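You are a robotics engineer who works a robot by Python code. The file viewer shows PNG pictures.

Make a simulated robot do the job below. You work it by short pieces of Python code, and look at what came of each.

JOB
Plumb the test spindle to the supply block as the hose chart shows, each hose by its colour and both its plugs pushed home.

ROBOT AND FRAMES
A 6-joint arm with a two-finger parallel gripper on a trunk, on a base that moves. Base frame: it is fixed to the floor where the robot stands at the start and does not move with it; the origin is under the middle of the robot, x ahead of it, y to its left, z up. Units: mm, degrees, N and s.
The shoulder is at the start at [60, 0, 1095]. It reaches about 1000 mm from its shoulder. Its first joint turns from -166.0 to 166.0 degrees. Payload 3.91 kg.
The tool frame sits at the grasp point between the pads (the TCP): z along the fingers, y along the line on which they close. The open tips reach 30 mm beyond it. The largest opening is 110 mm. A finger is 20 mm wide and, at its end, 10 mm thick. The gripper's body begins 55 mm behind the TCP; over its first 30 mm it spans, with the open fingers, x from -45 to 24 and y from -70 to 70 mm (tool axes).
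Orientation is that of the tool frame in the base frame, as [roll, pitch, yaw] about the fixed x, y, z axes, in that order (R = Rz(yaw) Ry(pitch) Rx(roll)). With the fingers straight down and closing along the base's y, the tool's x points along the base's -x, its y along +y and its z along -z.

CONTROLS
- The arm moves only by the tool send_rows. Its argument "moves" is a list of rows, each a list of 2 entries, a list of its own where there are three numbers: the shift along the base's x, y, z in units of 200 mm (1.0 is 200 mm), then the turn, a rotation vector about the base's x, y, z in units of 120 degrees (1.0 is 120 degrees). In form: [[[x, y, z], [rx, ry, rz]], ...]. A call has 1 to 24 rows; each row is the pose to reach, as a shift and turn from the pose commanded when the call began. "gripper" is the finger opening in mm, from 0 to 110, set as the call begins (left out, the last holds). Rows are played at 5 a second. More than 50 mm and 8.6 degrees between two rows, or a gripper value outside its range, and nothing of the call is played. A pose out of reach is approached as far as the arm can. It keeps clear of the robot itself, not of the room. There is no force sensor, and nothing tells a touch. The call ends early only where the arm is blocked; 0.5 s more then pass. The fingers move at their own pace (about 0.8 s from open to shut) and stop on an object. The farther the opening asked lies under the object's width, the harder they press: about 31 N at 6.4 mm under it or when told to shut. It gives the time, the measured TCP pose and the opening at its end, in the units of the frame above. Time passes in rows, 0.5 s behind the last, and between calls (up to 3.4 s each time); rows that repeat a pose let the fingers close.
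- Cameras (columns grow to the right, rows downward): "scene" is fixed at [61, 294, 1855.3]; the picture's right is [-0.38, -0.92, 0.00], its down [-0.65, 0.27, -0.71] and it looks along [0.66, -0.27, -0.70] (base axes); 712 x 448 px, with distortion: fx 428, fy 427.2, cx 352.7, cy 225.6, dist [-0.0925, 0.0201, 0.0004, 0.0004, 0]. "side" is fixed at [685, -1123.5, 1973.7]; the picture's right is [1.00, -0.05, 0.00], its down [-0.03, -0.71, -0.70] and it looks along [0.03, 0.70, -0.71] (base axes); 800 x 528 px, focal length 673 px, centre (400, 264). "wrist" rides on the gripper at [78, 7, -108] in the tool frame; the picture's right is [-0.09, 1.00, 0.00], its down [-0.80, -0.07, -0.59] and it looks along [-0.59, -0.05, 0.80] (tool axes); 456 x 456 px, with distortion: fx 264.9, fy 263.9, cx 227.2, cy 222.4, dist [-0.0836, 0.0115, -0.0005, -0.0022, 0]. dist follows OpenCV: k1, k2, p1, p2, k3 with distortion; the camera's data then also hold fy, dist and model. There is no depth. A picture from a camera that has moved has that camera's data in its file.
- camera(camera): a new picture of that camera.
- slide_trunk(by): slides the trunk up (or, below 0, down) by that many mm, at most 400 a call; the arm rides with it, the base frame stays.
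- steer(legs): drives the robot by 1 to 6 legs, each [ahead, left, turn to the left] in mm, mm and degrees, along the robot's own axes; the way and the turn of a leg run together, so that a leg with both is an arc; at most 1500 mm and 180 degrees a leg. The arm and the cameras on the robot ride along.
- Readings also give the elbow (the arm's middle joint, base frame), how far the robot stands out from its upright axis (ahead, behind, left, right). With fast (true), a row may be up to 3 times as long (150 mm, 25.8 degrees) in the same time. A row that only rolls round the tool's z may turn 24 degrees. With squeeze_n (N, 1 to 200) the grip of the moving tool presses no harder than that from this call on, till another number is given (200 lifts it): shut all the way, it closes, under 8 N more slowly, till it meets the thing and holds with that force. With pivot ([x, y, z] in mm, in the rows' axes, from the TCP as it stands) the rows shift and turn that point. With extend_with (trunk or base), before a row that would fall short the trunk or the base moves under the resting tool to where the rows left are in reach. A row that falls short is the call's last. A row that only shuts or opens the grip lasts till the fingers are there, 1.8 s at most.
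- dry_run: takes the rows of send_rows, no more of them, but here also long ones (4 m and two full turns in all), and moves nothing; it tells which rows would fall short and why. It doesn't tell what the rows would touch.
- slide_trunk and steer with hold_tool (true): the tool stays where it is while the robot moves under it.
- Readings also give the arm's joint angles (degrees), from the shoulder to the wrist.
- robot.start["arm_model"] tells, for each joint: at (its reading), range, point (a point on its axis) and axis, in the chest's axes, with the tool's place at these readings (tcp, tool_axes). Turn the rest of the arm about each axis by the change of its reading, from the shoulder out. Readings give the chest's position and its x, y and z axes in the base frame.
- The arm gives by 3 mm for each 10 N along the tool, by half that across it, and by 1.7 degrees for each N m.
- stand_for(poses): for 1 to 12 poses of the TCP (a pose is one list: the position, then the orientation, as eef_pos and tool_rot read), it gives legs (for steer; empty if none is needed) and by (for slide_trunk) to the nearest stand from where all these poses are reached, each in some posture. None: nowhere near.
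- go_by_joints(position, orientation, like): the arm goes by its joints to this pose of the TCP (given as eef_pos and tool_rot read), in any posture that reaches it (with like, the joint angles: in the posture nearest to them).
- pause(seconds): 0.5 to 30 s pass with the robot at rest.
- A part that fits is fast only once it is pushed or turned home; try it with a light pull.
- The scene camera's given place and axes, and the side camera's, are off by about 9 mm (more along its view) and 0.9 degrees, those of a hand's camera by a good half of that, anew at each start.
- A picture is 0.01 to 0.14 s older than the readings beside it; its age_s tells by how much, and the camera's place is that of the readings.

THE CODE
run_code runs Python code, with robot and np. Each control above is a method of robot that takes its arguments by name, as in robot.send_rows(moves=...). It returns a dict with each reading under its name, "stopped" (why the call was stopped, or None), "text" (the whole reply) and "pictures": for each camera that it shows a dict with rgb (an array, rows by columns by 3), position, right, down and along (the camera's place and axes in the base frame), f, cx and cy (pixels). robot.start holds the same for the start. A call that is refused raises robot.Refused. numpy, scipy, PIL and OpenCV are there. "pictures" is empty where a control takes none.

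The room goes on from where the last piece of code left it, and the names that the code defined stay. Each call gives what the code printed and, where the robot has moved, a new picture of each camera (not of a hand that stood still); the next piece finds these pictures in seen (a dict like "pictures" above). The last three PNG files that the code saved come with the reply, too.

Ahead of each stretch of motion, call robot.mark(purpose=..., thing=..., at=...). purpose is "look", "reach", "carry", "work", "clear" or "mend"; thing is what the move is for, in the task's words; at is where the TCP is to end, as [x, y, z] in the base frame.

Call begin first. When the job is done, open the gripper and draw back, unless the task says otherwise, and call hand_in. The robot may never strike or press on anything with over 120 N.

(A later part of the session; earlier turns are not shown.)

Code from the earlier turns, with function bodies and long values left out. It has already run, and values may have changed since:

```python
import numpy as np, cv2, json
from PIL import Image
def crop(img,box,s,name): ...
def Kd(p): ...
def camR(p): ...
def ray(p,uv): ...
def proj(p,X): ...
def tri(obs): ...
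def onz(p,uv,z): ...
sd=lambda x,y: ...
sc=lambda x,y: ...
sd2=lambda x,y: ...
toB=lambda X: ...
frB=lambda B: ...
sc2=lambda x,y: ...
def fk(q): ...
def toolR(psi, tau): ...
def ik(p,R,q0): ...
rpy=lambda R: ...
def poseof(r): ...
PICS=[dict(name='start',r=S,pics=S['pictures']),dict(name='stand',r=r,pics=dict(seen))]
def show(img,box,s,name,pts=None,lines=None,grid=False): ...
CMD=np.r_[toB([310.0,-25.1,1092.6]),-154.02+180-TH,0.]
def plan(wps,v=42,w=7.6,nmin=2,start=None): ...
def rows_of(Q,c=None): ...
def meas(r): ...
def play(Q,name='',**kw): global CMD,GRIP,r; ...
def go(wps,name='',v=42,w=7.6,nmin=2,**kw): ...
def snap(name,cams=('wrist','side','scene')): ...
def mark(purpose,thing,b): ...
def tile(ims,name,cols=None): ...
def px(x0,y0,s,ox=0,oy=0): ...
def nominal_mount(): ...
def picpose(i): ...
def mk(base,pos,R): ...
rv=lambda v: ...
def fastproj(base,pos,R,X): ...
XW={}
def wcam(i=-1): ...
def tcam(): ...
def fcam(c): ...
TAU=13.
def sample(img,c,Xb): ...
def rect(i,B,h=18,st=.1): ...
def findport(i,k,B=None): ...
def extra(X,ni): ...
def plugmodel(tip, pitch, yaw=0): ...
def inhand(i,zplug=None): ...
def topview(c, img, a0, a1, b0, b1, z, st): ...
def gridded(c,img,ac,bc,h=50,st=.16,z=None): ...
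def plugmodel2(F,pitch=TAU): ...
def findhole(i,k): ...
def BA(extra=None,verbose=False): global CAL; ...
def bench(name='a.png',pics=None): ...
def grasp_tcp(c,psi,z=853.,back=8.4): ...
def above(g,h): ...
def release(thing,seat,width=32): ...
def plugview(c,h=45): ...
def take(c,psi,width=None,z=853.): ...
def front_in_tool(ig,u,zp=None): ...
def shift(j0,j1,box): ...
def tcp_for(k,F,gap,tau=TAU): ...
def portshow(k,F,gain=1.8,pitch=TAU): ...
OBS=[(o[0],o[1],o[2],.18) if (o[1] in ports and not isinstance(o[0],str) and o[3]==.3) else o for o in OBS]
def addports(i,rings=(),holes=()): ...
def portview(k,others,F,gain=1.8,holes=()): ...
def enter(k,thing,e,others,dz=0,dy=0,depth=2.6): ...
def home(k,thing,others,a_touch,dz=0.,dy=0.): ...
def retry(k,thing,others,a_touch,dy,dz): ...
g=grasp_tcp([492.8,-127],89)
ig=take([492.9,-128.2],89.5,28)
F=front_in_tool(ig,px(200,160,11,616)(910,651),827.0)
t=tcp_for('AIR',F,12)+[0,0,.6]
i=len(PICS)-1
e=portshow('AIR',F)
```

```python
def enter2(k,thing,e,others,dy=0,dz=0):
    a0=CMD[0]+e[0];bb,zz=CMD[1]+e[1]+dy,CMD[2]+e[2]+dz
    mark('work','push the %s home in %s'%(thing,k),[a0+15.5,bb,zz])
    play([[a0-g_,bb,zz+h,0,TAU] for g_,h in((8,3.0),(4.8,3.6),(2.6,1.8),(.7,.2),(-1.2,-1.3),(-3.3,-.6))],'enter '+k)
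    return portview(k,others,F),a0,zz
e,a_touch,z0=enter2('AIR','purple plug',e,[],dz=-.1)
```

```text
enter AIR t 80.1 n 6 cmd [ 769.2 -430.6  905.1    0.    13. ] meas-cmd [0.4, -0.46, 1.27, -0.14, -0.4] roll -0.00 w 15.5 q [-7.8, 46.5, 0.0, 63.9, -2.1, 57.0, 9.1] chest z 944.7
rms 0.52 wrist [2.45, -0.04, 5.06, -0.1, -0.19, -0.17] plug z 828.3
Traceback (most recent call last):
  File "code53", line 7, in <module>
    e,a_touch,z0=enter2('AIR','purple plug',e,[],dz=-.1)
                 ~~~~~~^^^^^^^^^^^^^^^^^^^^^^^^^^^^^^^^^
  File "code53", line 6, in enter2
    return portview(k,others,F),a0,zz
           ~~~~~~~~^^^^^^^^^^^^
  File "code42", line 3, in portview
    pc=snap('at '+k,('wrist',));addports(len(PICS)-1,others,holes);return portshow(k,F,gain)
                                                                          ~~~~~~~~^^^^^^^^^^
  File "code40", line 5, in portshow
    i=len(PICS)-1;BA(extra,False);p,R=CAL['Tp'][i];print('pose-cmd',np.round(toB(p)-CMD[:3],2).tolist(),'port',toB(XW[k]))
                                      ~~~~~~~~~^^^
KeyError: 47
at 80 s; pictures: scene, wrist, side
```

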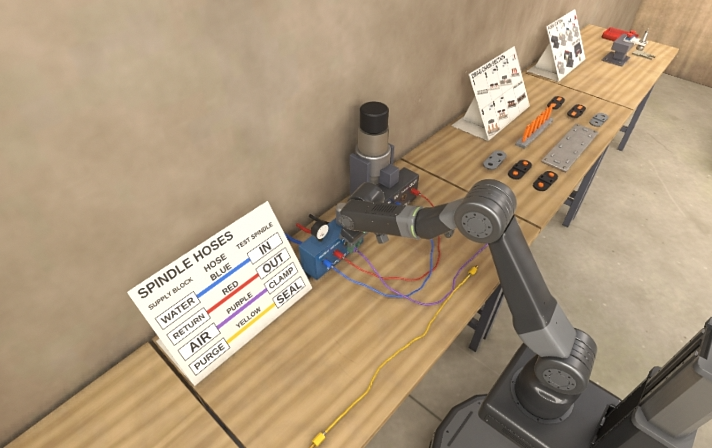

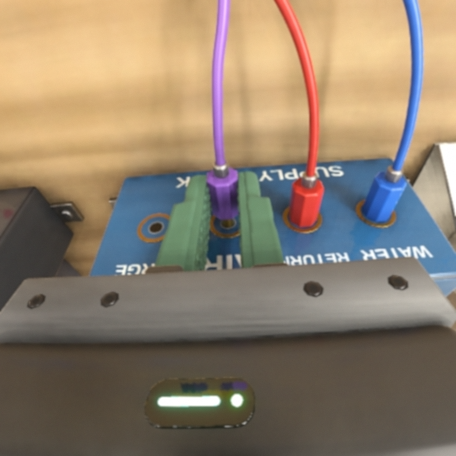

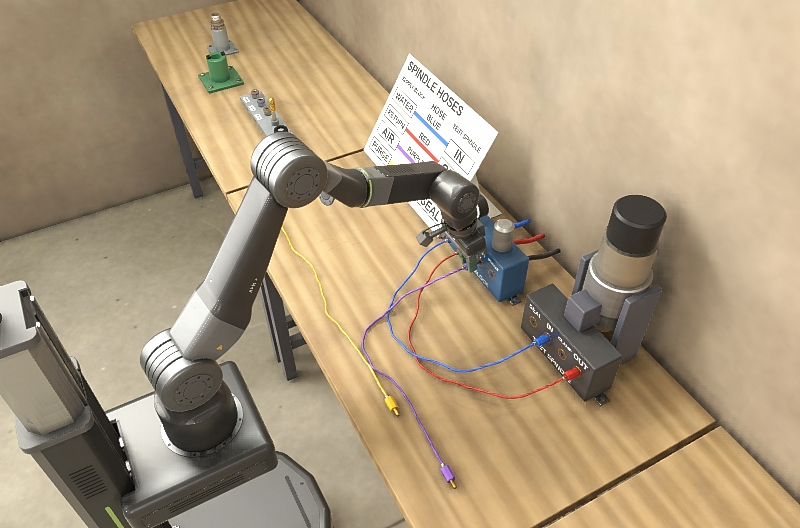

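```python
def portview(k,others,F,gain=1.8,holes=()):
    pc=snap('at '+k,('wrist',));i=len(PICS)-1
    addports(i,[o for o in others if o[0]!='*'],list(holes)+[o[1:] for o in others if o[0]=='*'])
    if not any(o[0]==i for o in OBS): OBS.append((i,k,tuple(proj(wcam(i),XW[k])[0]),50.))
    return portshow(k,F,gain)
addports(len(PICS)-1,[],['PURGE']);e=portshow('AIR',F);Image.open('a.png').save('c.png')
if e[0]<-1.5:
    seat=home('AIR','purple plug',['*PURGE'],765.7,dz=.6);print(seat)
```

```text
PURGE hole [-0.82, -0.71]
rms 0.52 wrist [2.42, -0.04, 5.08, -0.1, -0.18, -0.17] plug z 828.3
pose-cmd [-0.38, -0.68, 1.1] port [ 802.8 -431.5  878.5]
port in tool [-27.1  -0.1  34.5] gap -3.0  port left of pin 0.06  port above pin 0.11
home t 81.3 n 5 cmd [ 787.2 -430.6  905.7    0.    13.2] meas-cmd [-6.76, -1.58, 0.27, -0.06, -1.0] roll -0.10 w 15.5 q [-7.6, 48.3, 0.0, 60.6, -2.0, 58.9, 8.7] chest z 945.3
PURGE hole [0.84, -0.04]
rms 0.52 wrist [2.45, -0.06, 5.07, -0.1, -0.19, -0.17] plug z 828.3
pose-cmd [-6.36, -0.79, 0.73] port [ 802.8 -431.5  878.5]
port in tool [-15.5  -0.1  32. ] gap -14.9  port left of pin 0.07  port above pin 0.09
pull t 82.2 n 2 cmd [ 777.8 -430.6  905.7    0.    13. ] meas-cmd [2.2, -1.5, -0.13, 0.06, 0.2] roll 0.00 w 15.5 q [-7.7, 47.5, 0.0, 62.1, -2.2, 57.3, 8.9] chest z 945.0
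PURGE hole [-0.07, -0.5]
rms 0.51 wrist [2.43, -0.09, 5.07, -0.1, -0.19, -0.17] plug z 828.3
pose-cmd [2.48, -0.84, 0.23] port [ 802.8 -431.5  878.5]
port in tool [-15.6  -0.1  31.9] gap -14.9  port left of pin 0.05  port above pin -0.02
780.8358065386179
at 82 s; pictures: scene, wrist, side, c.png, b.png, a.png
```

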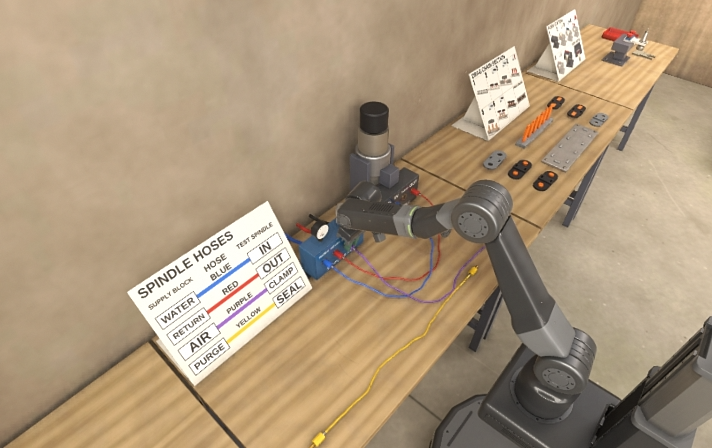

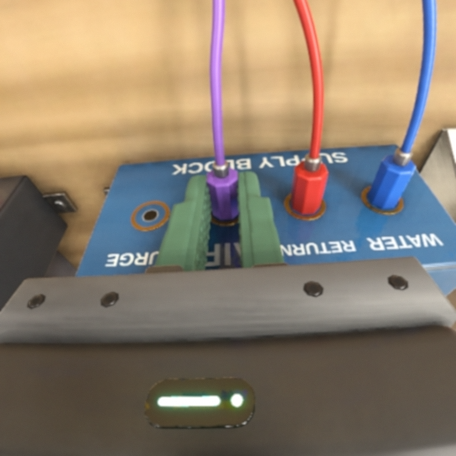

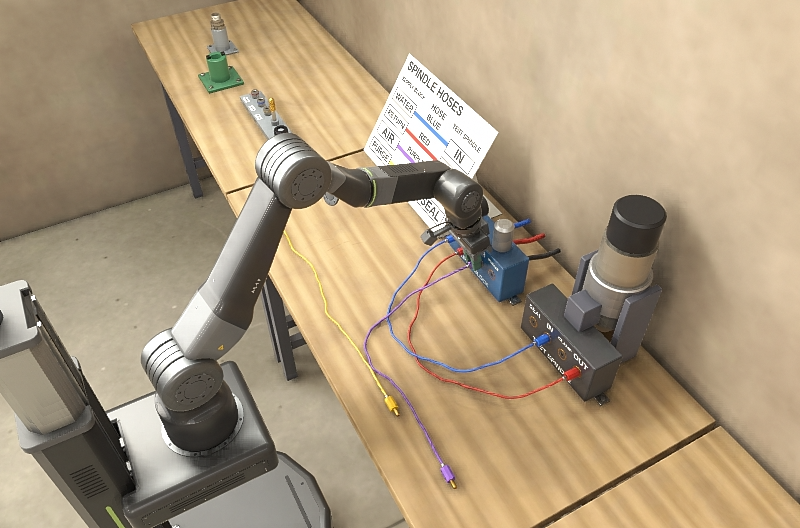

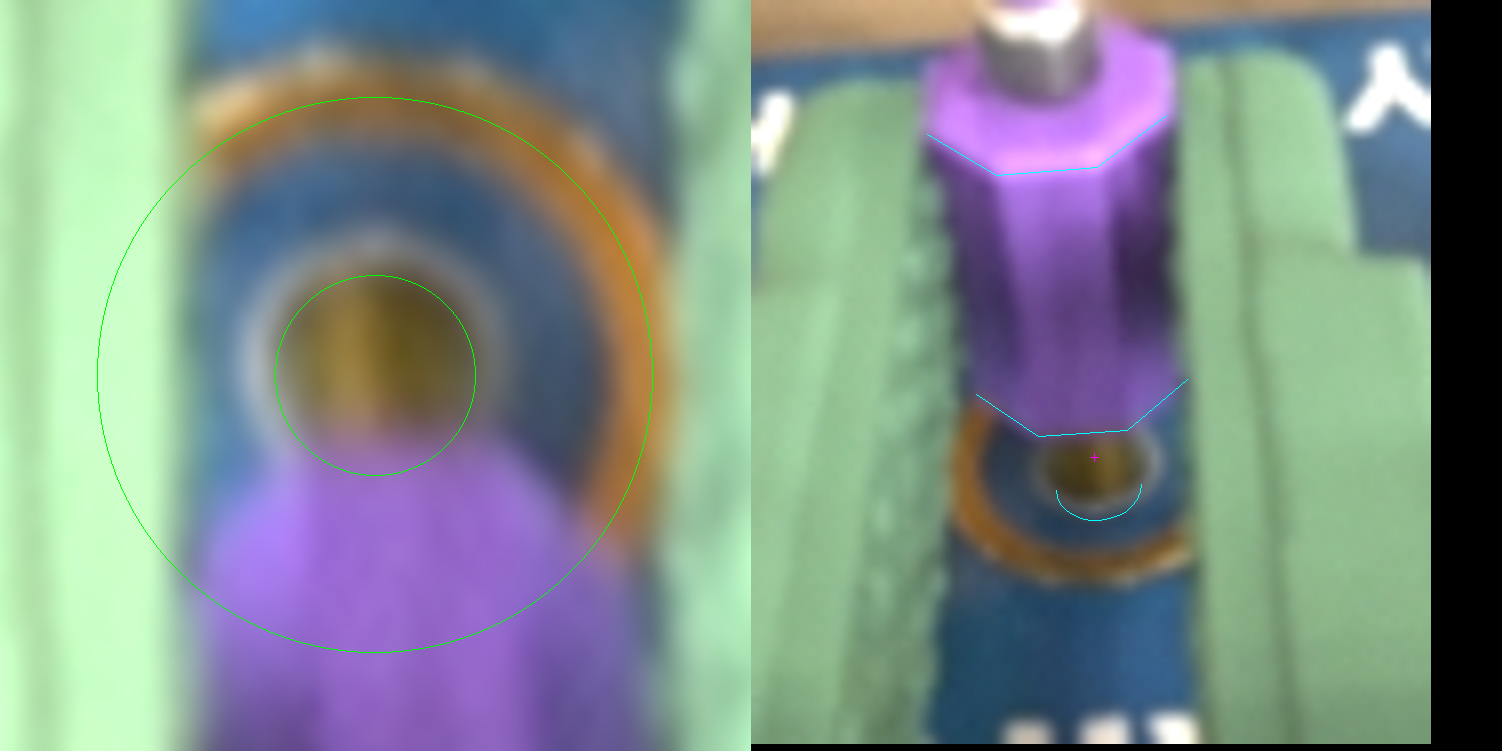

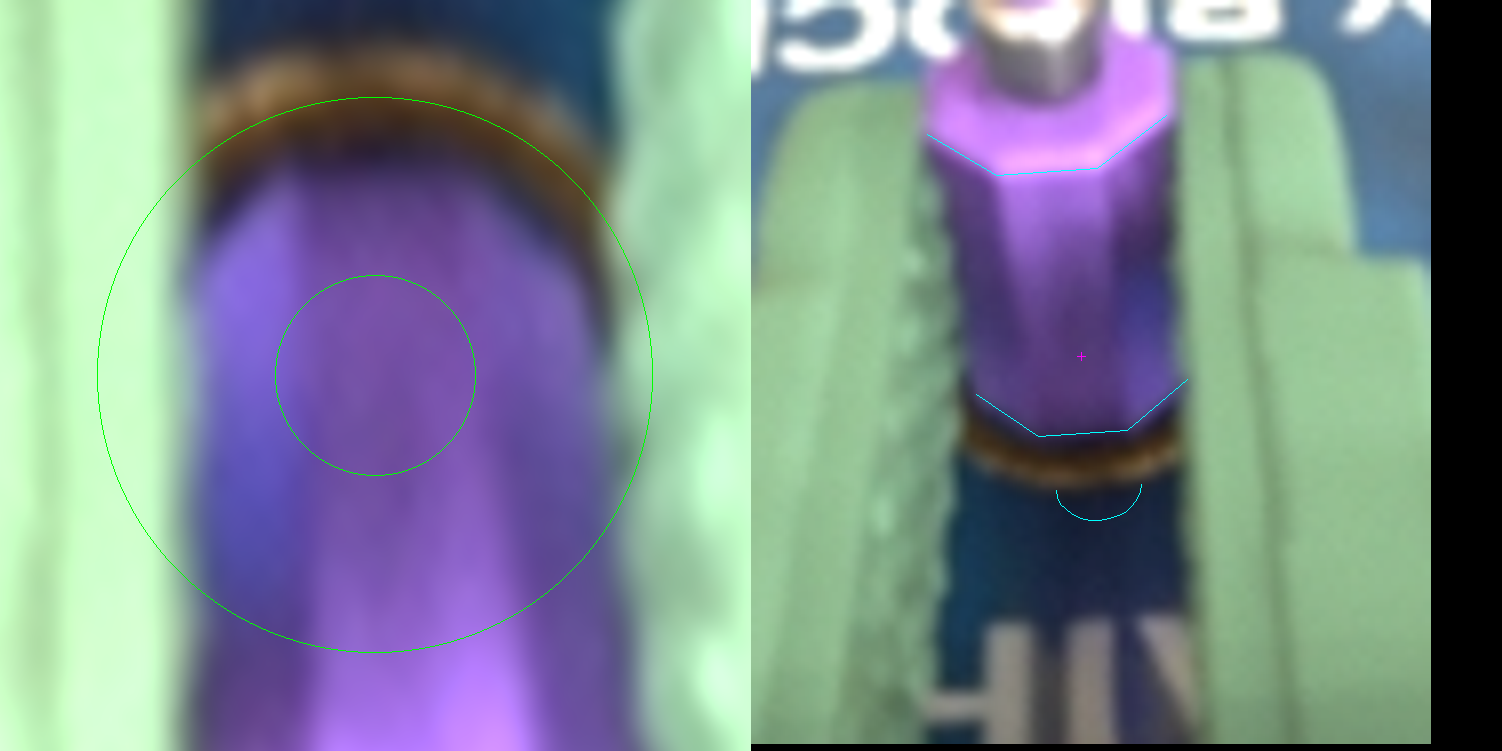

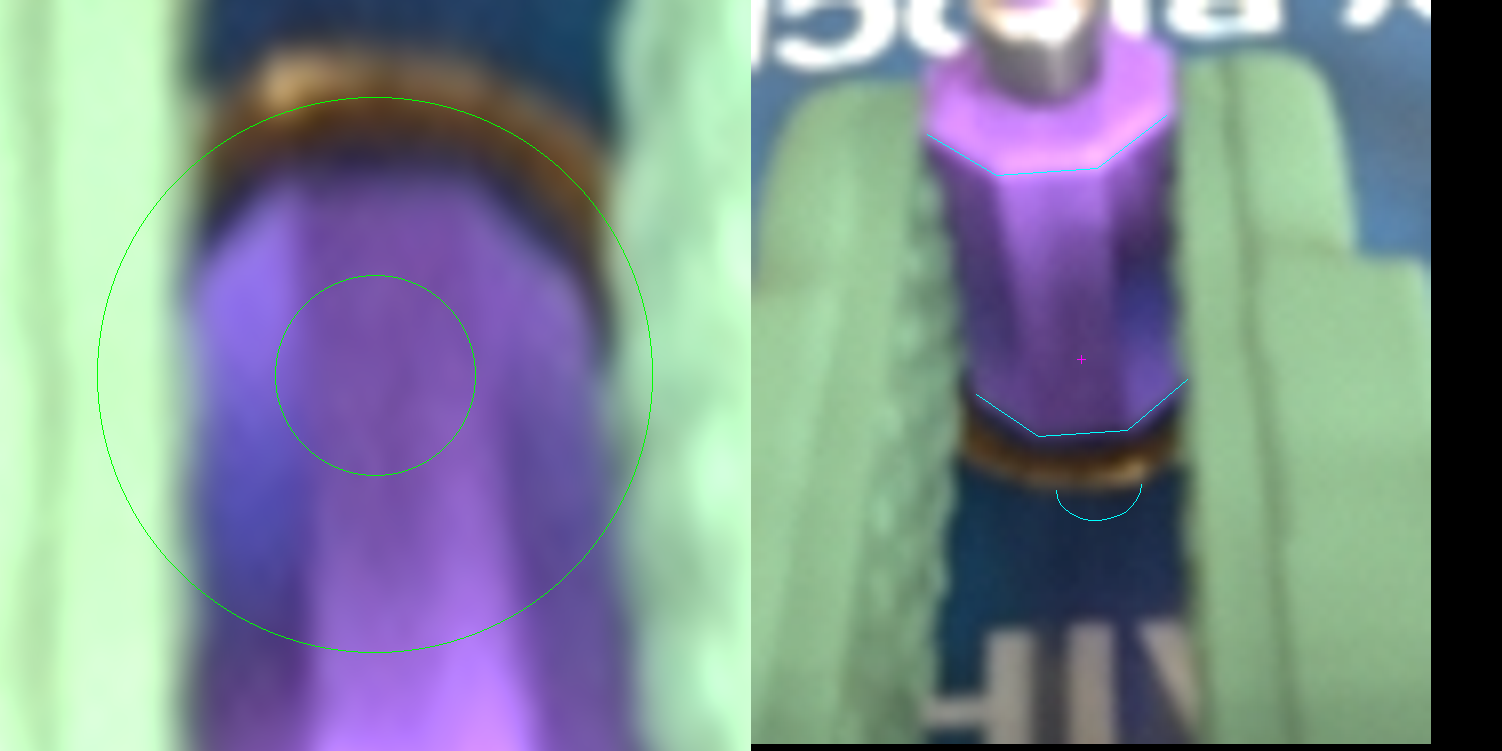

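```python
pc=bench('a.png')
gridded(fcam('side'),pc['side']['rgb'],485,-812,h=60,st=.2).save('b.png')
```

```text
at 82 s; pictures: a.png, b.png
```

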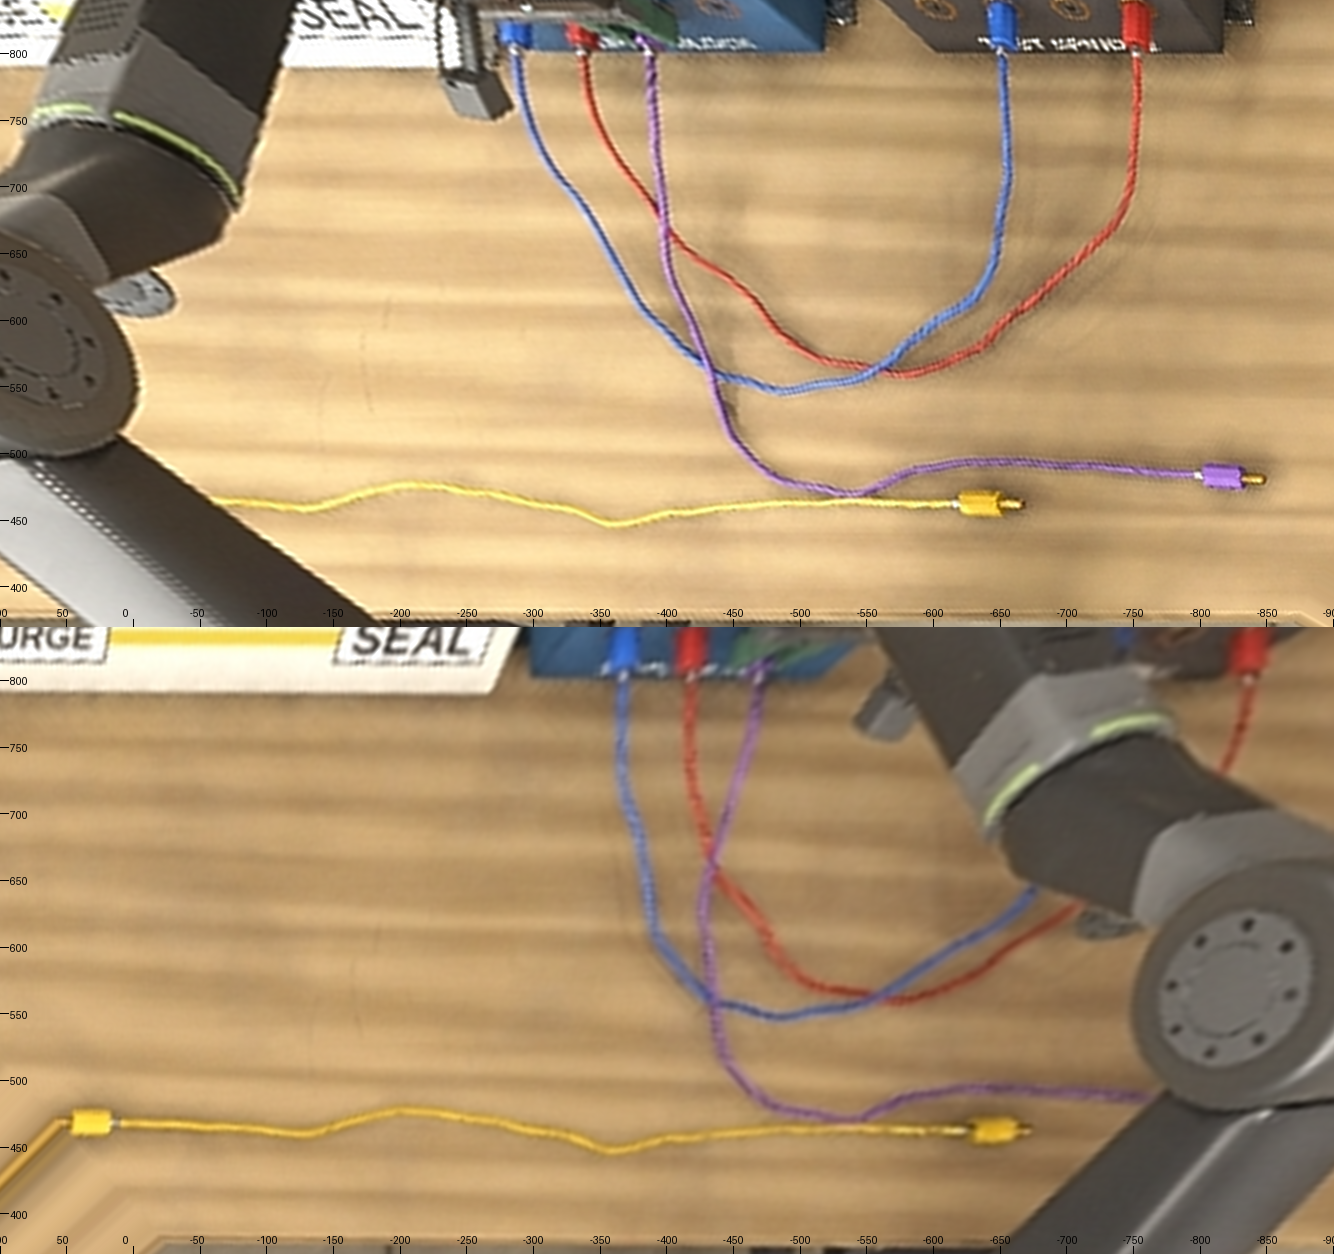

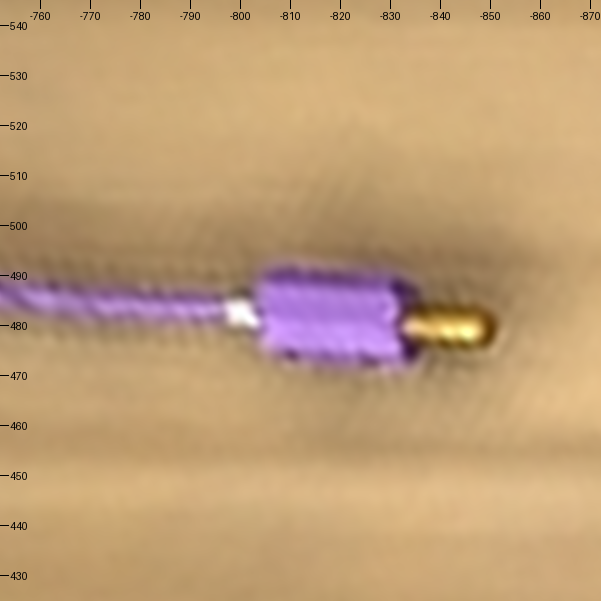

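```python
g=grasp_tcp([481.3,-819],-93.7)
release('purple plug in AIR',780.6)
mark('reach','purple hose, its plug for the test spindle',g)
go([[772,-432,942,0,TAU],[640,-615,968,-45,TAU],[496,-792,920,-88,TAU],above(g,26)],'pre purR')
pc=plugview([481.3,-819])
```

```text
release t 83.6 n 1 cmd [ 780.  -430.6  905.9    0.    13. ] meas-cmd [0.2, -0.92, 0.07, 0.04, 0.1] roll -0.10 w 32.6 q [-7.7, 47.7, 0.0, 61.7, -2.2, 57.6, 9.0] chest z 946.1
pre purR t 87.9 n 16 cmd [ 482.  -807.5  879.   -93.7   13. ] meas-cmd [2.17, 0.38, -0.3, -0.02, -0.2] roll 0.10 w 32.6 q [33.0, 35.5, 0.0, 91.9, -15.3, 47.1, 70.9] chest z 945.5
at 88 s; pictures: scene, wrist, side, a.png
```

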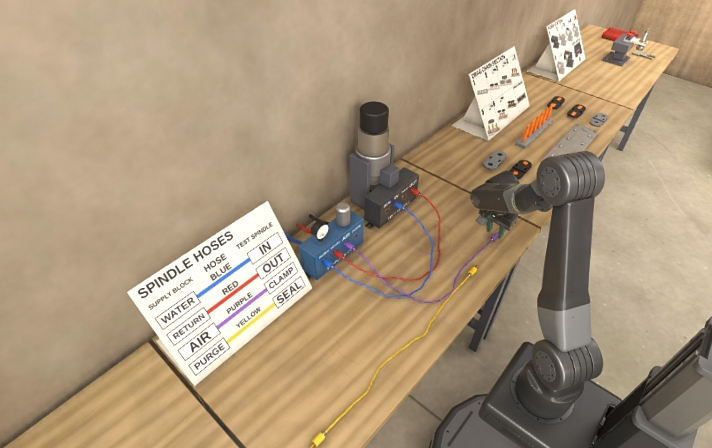

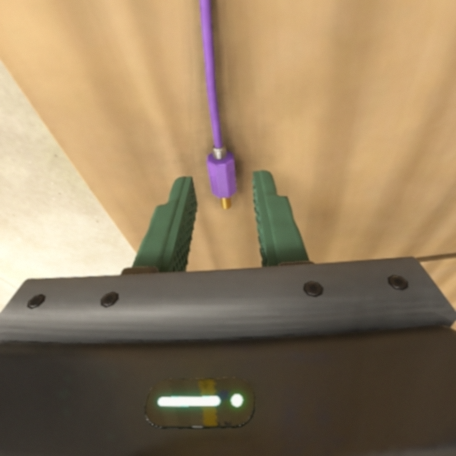

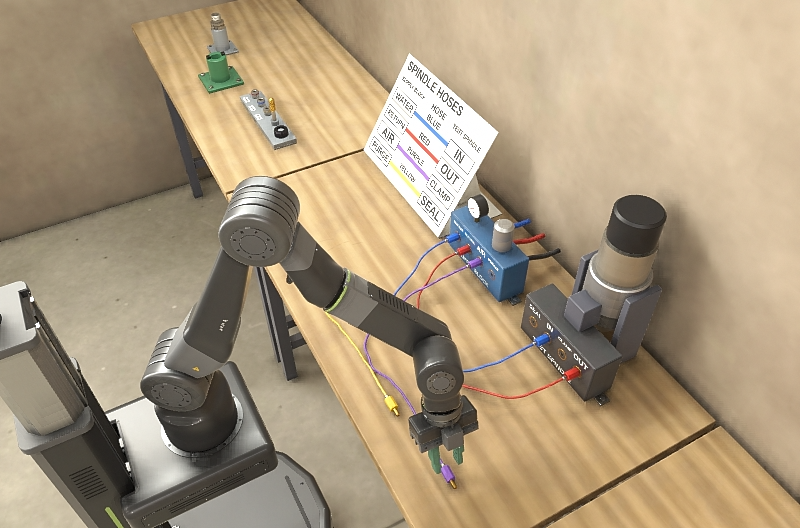

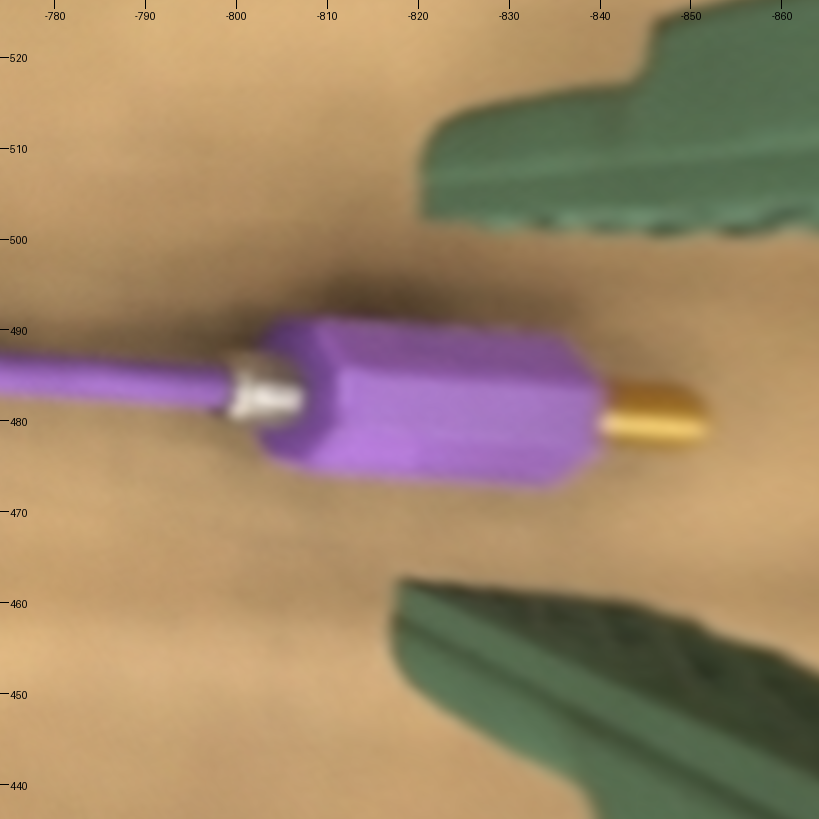

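```python
ig=take([482.2,-819.8],-93.6)
```

```text
bias [ 2.7  0.5 -0.6]
down t 88.9 n 3 cmd [ 480.8 -811.8  853.   -93.6   13. ] meas-cmd [1.45, 0.36, 0.3, -0.24, -0.3] roll -0.00 w 32.6 q [33.7, 38.2, 0.0, 92.9, -16.1, 43.6, 71.6] chest z 945.5
shut t 89.9 n 1 cmd [ 480.8 -811.8  853.   -93.6   13. ] meas-cmd [1.54, 0.32, 0.6, -0.24, -0.3] roll -0.00 w 15.7 q [33.7, 38.2, 0.0, 92.8, -16.1, 43.7, 71.5] chest z 945.5
[ 1.3 -0.4 -0.2]
[ 1.4 -0.5  0.1]
at 90 s; pictures: scene, wrist, side, a.png
```

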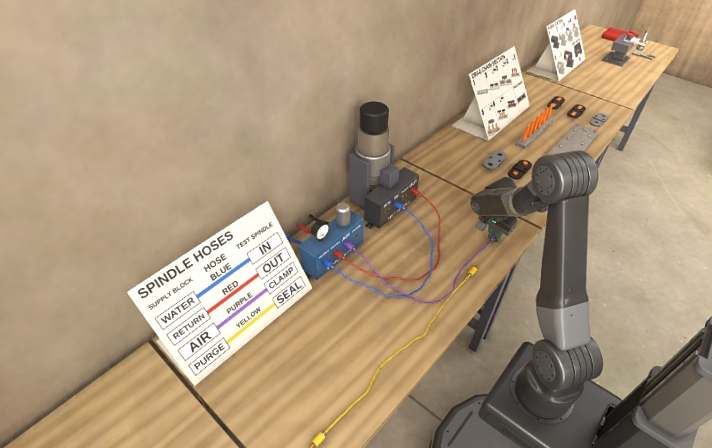

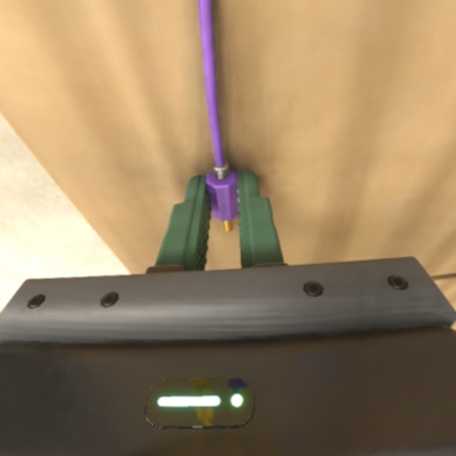

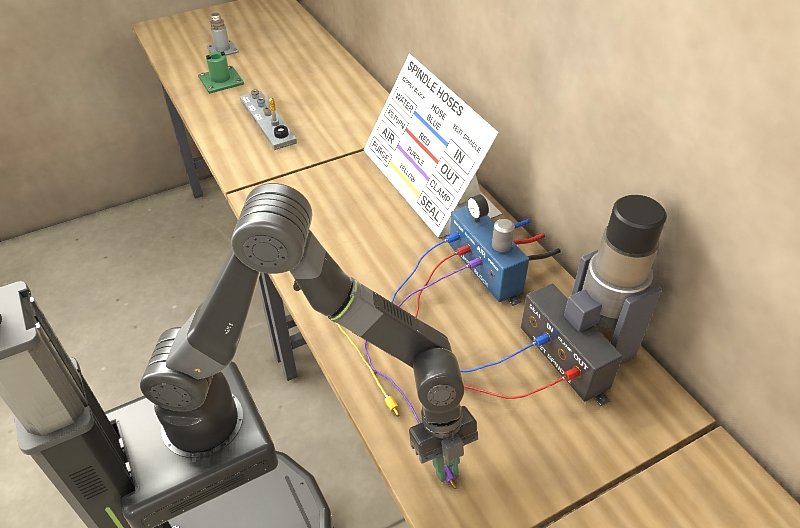

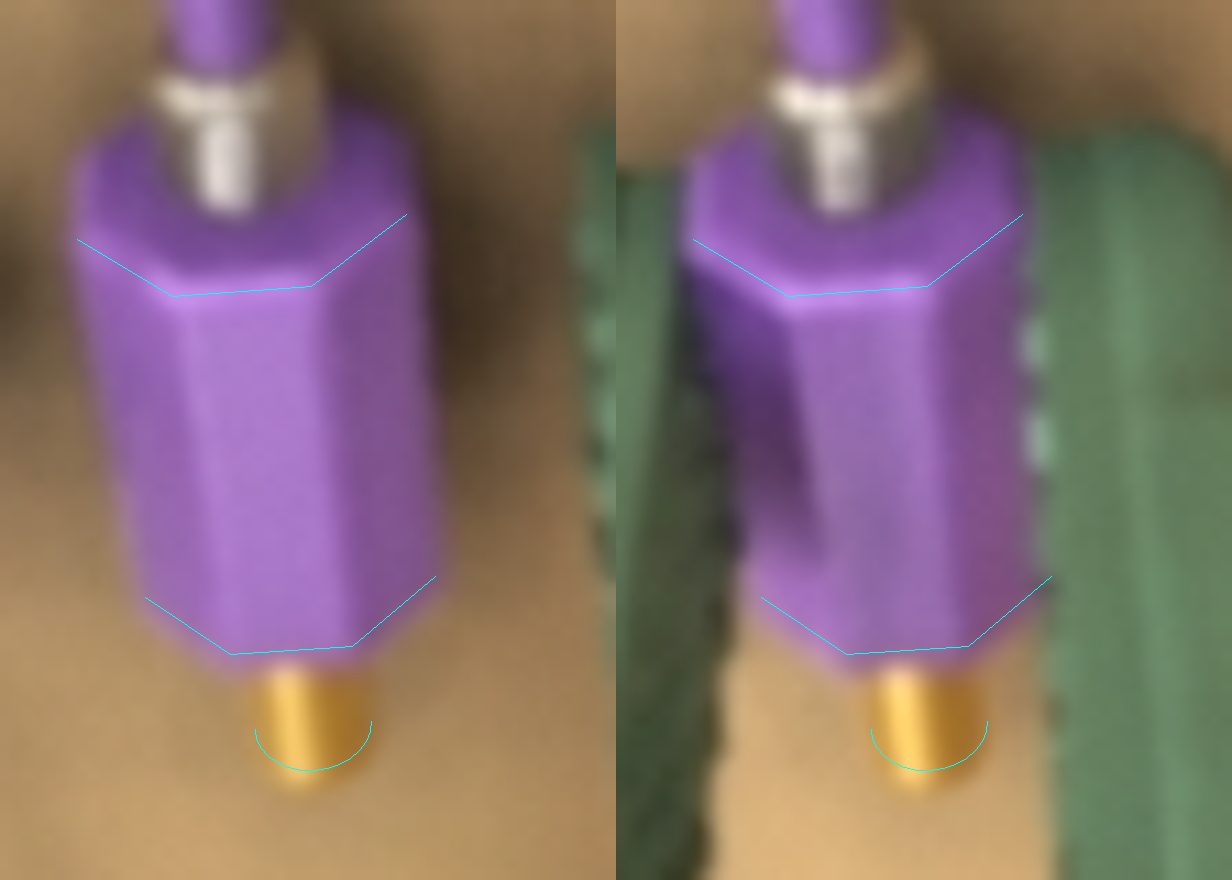

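```python
F=front_in_tool(ig,px(200,160,11,616)(910,669),828.2)
t=tcp_for('CLAMP',F,12)+[0,0,.6];print(t)
mark('carry','purple hose plug to CLAMP on the test spindle',t)
go([[484,-809,895,-92,TAU],[565,-782,975,-58,TAU],[670,-745,965,-14,TAU],[716,t[1]-1,t[2]+8,0,TAU],[736,t[1]+.7,t[2],0,TAU],[t[0],t[1]+.7,t[2],0,TAU]],'pre CLAMP',v=36)
pc=snap('pre CLAMP',('wrist',));i=len(PICS)-1
addports(i,['SEAL'],['CLAMP'])
e=portshow('CLAMP',F)
```

```text
raw F [-14.1   0.1  28.6]
[ 753.2 -731.3  904.4]
pre CLAMP t 93.9 n 17 cmd [ 753.2 -730.6  904.4    0.    13. ] meas-cmd [0.23, -0.49, -1.16, -0.01, 0.1] roll -0.29 w 15.7 q [20.0, 52.2, 0.0, 52.1, 4.7, 63.1, -21.3] chest z 945.9
SEAL ring [-0.03, 1.21, 11.07] hole [0.2, 0.99]
SEAL hole [0.2, 0.99]
CLAMP hole [0.15, 0.9]
rms 0.52 wrist [2.39, -0.14, 5.03, -0.11, -0.19, -0.17] plug z 828.3
pose-cmd [0.31, -0.52, -0.22] port [ 800.7 -731.5  879. ]
port in tool [-40.2  -0.2  35.2] gap 11.6  port left of pin -0.10  port above pin -0.61
at 94 s; pictures: scene, wrist, side, a.png
```

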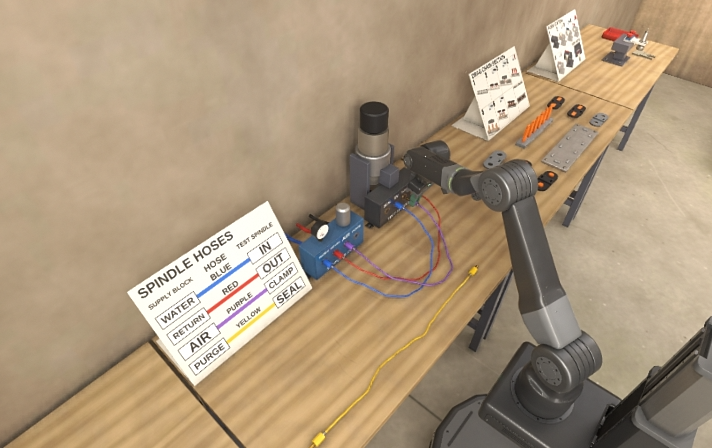

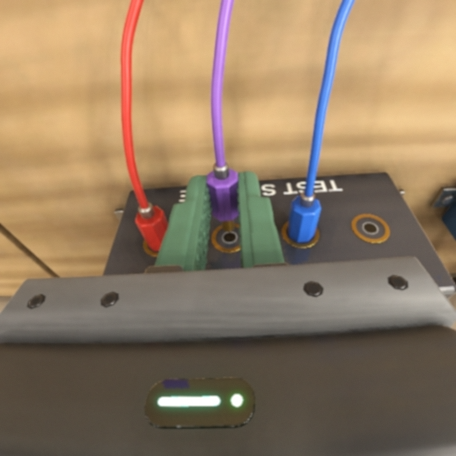

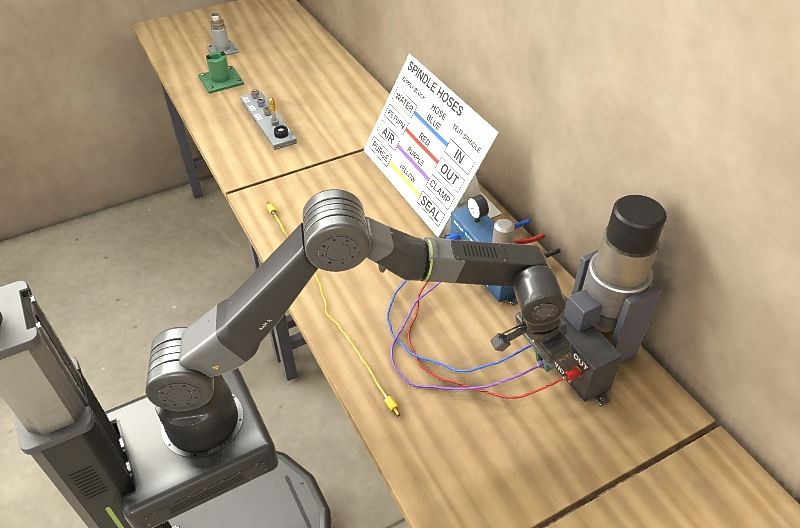

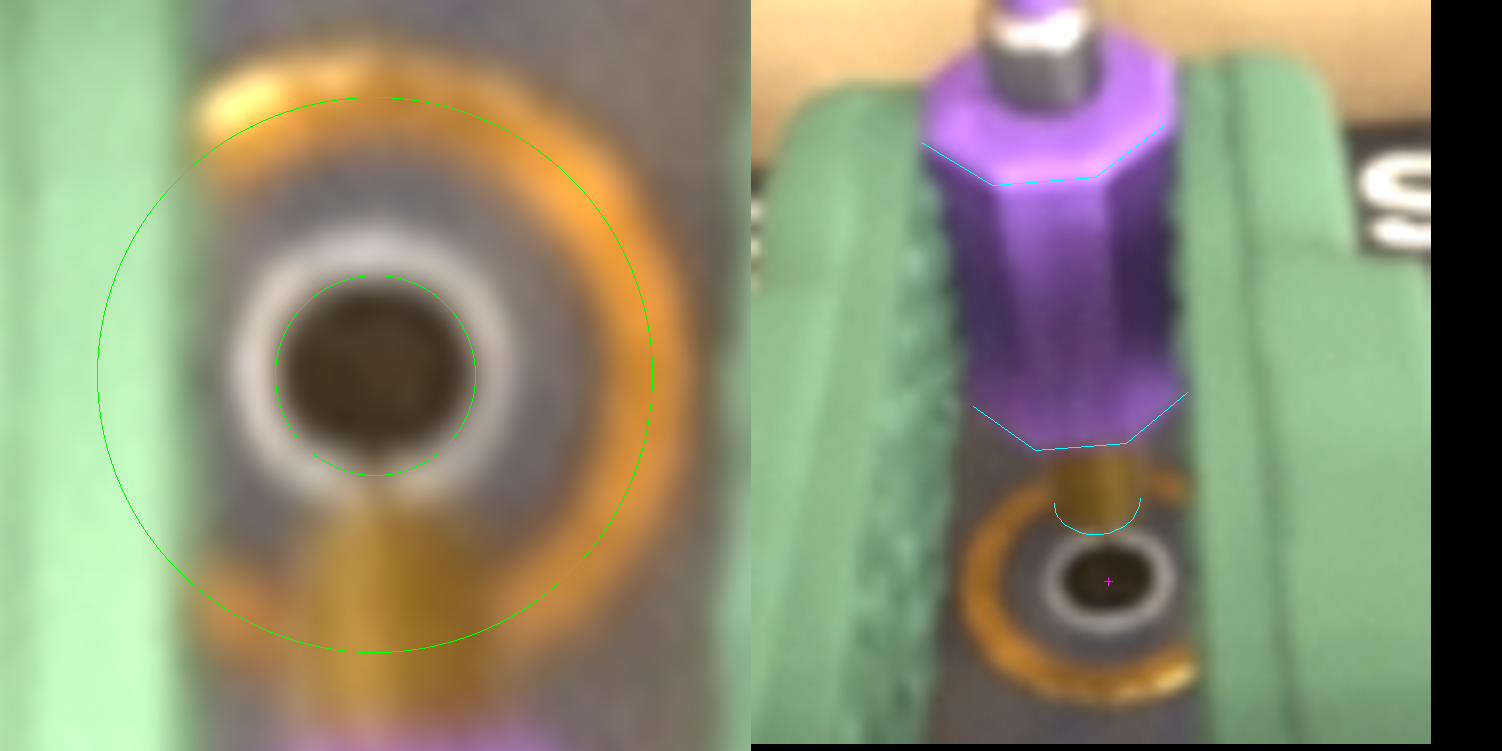

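```python
e,a_touch,z0=enter2('CLAMP','purple plug',e,['SEAL'],dz=.2,dy=-.1);Image.open('a.png').save('c.png')
lag=CMD[0]-toB(picpose(len(PICS)-1)[0])[0];print('lag',lag)
if e[0]<-1.5 and lag<2.0:
    seat=home('CLAMP','purple plug',['SEAL'],a_touch,dz=.4);print(seat)
```

```text
enter CLAMP t 95.2 n 6 cmd [ 768.1 -730.8  903.4    0.    13. ] meas-cmd [0.35, 0.36, 2.55, 0.09, 0.2] roll -0.29 w 15.7 q [19.6, 54.0, 0.0, 48.8, 4.6, 64.7, -20.9] chest z 946.0
SEAL ring [0.77, -1.73, 10.93] hole [1.01, -1.98]
SEAL hole [1.01, -1.98]
rms 0.52 wrist [2.42, -0.12, 5.01, -0.11, -0.19, -0.17] plug z 828.3
pose-cmd [-0.53, 0.12, 1.34] port [ 800.7 -731.5  879.1]
port in tool [-26.4  -0.7  32.5] gap -2.4  port left of pin -0.57  port above pin -1.09
lag -0.27179085528348423
home t 96.5 n 5 cmd [ 786.3 -730.8  903.8    0.    13.2] meas-cmd [-5.26, -1.36, 1.65, 0.02, -1.0] roll -0.20 w 15.7 q [19.1, 56.3, 0.0, 44.4, 4.1, 67.8, -20.0] chest z 945.6
SEAL ring [1.13, -0.46, 10.95] hole [1.4, -0.75]
SEAL hole [1.4, -0.75]
rms 0.52 wrist [2.42, -0.08, 5.01, -0.1, -0.2, -0.17] plug z 828.3
pose-cmd [-6.57, -0.11, 1.44] port [ 800.7 -731.6  879.1]
port in tool [-15.   -0.5  30. ] gap -14.1  port left of pin -0.38  port above pin -0.97
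pull t 97.2 n 2 cmd [ 776.8 -730.8  903.8    0.    13. ] meas-cmd [3.86, -1.37, 1.25, -0.06, 0.2] roll -0.10 w 15.7 q [19.3, 55.4, 0.0, 46.0, 4.5, 66.2, -20.3] chest z 944.2
SEAL ring [1.77, -1.56, 10.87] hole [2.05, -1.86]
SEAL hole [2.05, -1.86]
rms 0.53 wrist [2.43, -0.06, 5.0, -0.1, -0.2, -0.17] plug z 828.3
pose-cmd [2.62, -0.23, 0.86] port [ 800.8 -731.6  879.1]
port in tool [-15.1  -0.5  29.7] gap -14.1  port left of pin -0.31  port above pin -0.98
779.7594862551783
at 97 s; pictures: scene, wrist, side, c.png, b.png, a.png
```

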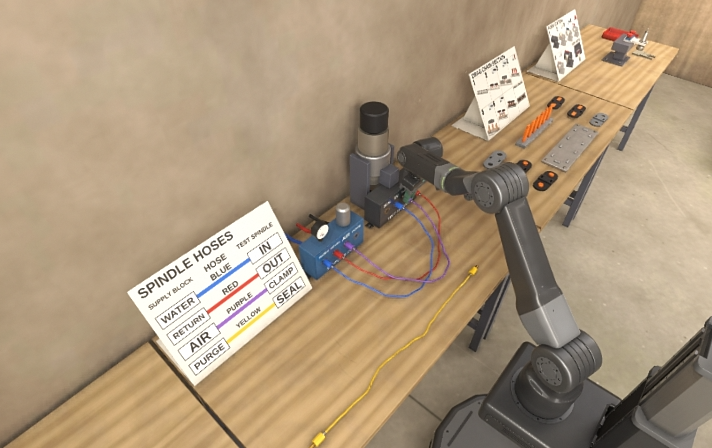

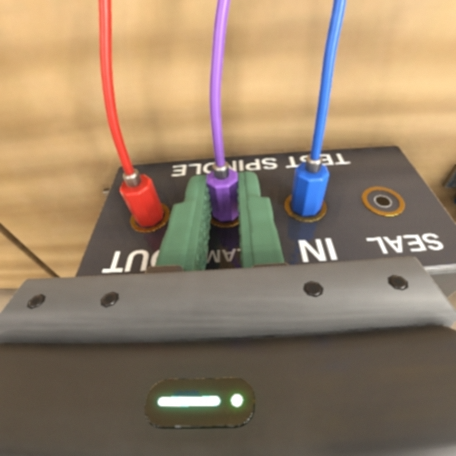

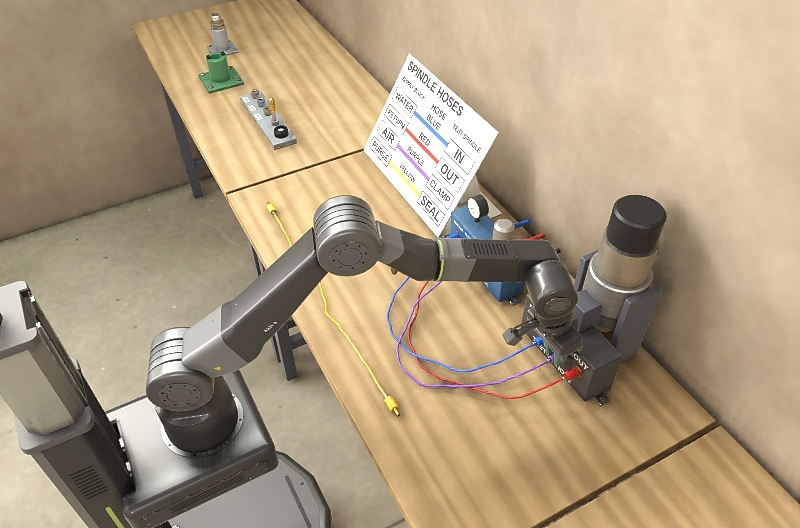

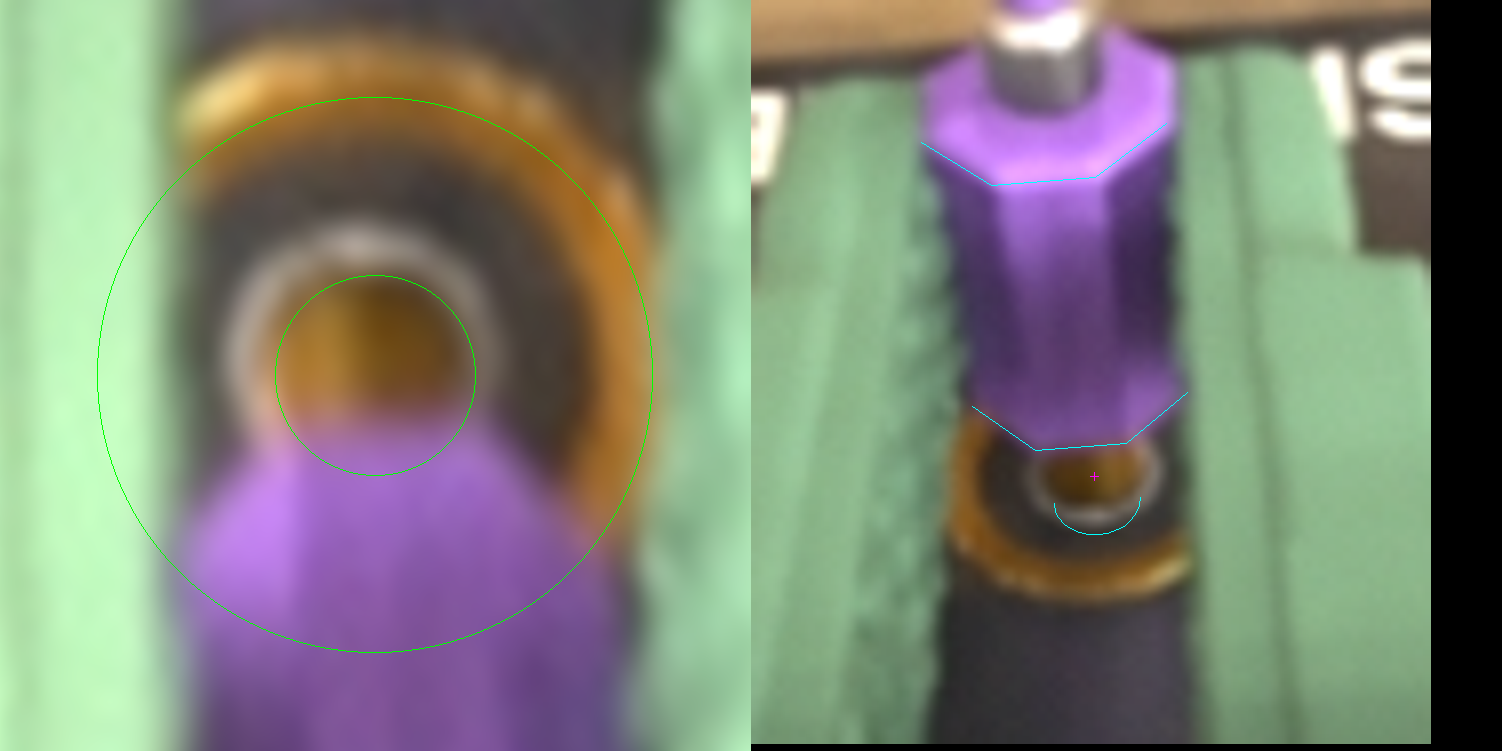

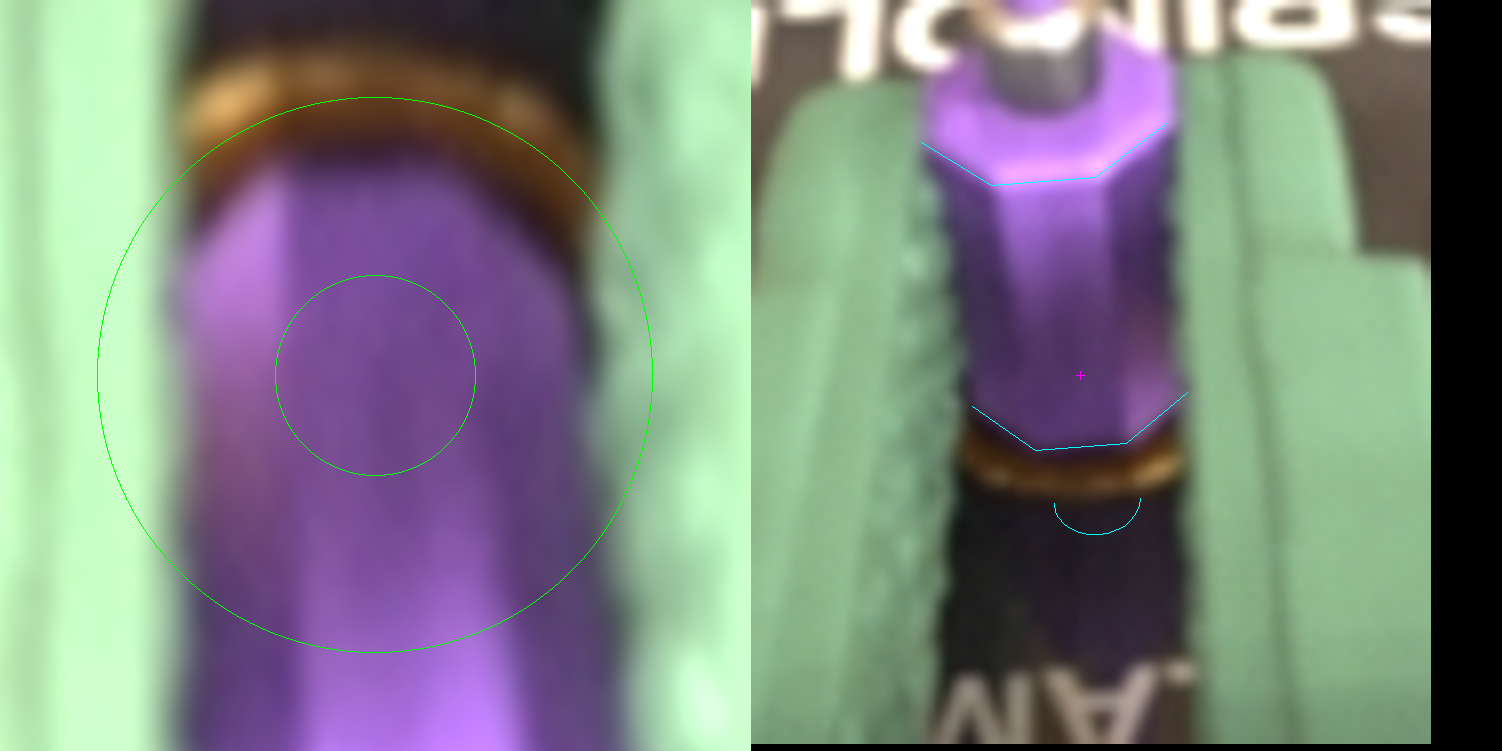

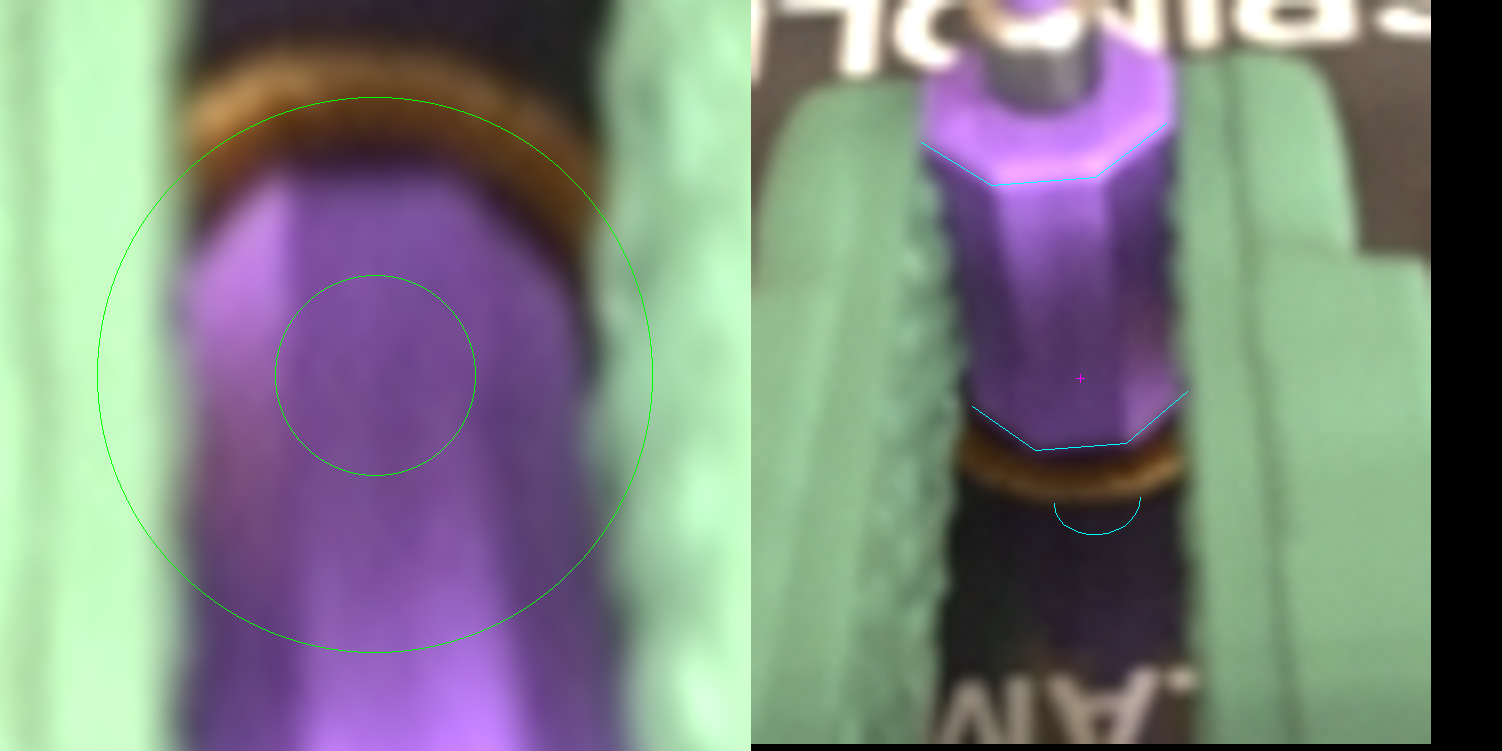

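```python
g=grasp_tcp([461.4,-639],-90.5)
release('purple plug in CLAMP',780.2)
mark('reach','yellow hose, its plug for the test spindle',g)
go([[772,-730,942,0,TAU],[625,-672,962,-45,TAU],[478,-628,918,-86,TAU],above(g,26)],'pre yelR')
pc=plugview([461.4,-639])
```

```text
release t 98.2 n 1 cmd [ 779.6 -730.8  904.     0.    13. ] meas-cmd [-0.23, -1.21, -0.05, -0.24, 0.2] roll -0.00 w 32.6 q [19.3, 55.5, 0.0, 46.0, 4.6, 66.1, -20.3] chest z 944.2
pre yelR t 102.4 n 15 cmd [ 461.5 -627.5  879.   -90.5   13. ] meas-cmd [-0.56, -0.97, 0.2, 0.04, 0.1] roll -0.10 w 32.6 q [11.4, 24.1, 0.0, 111.9, -18.9, 43.2, 93.1] chest z 944.7
at 102 s; pictures: scene, wrist, side, a.png
```

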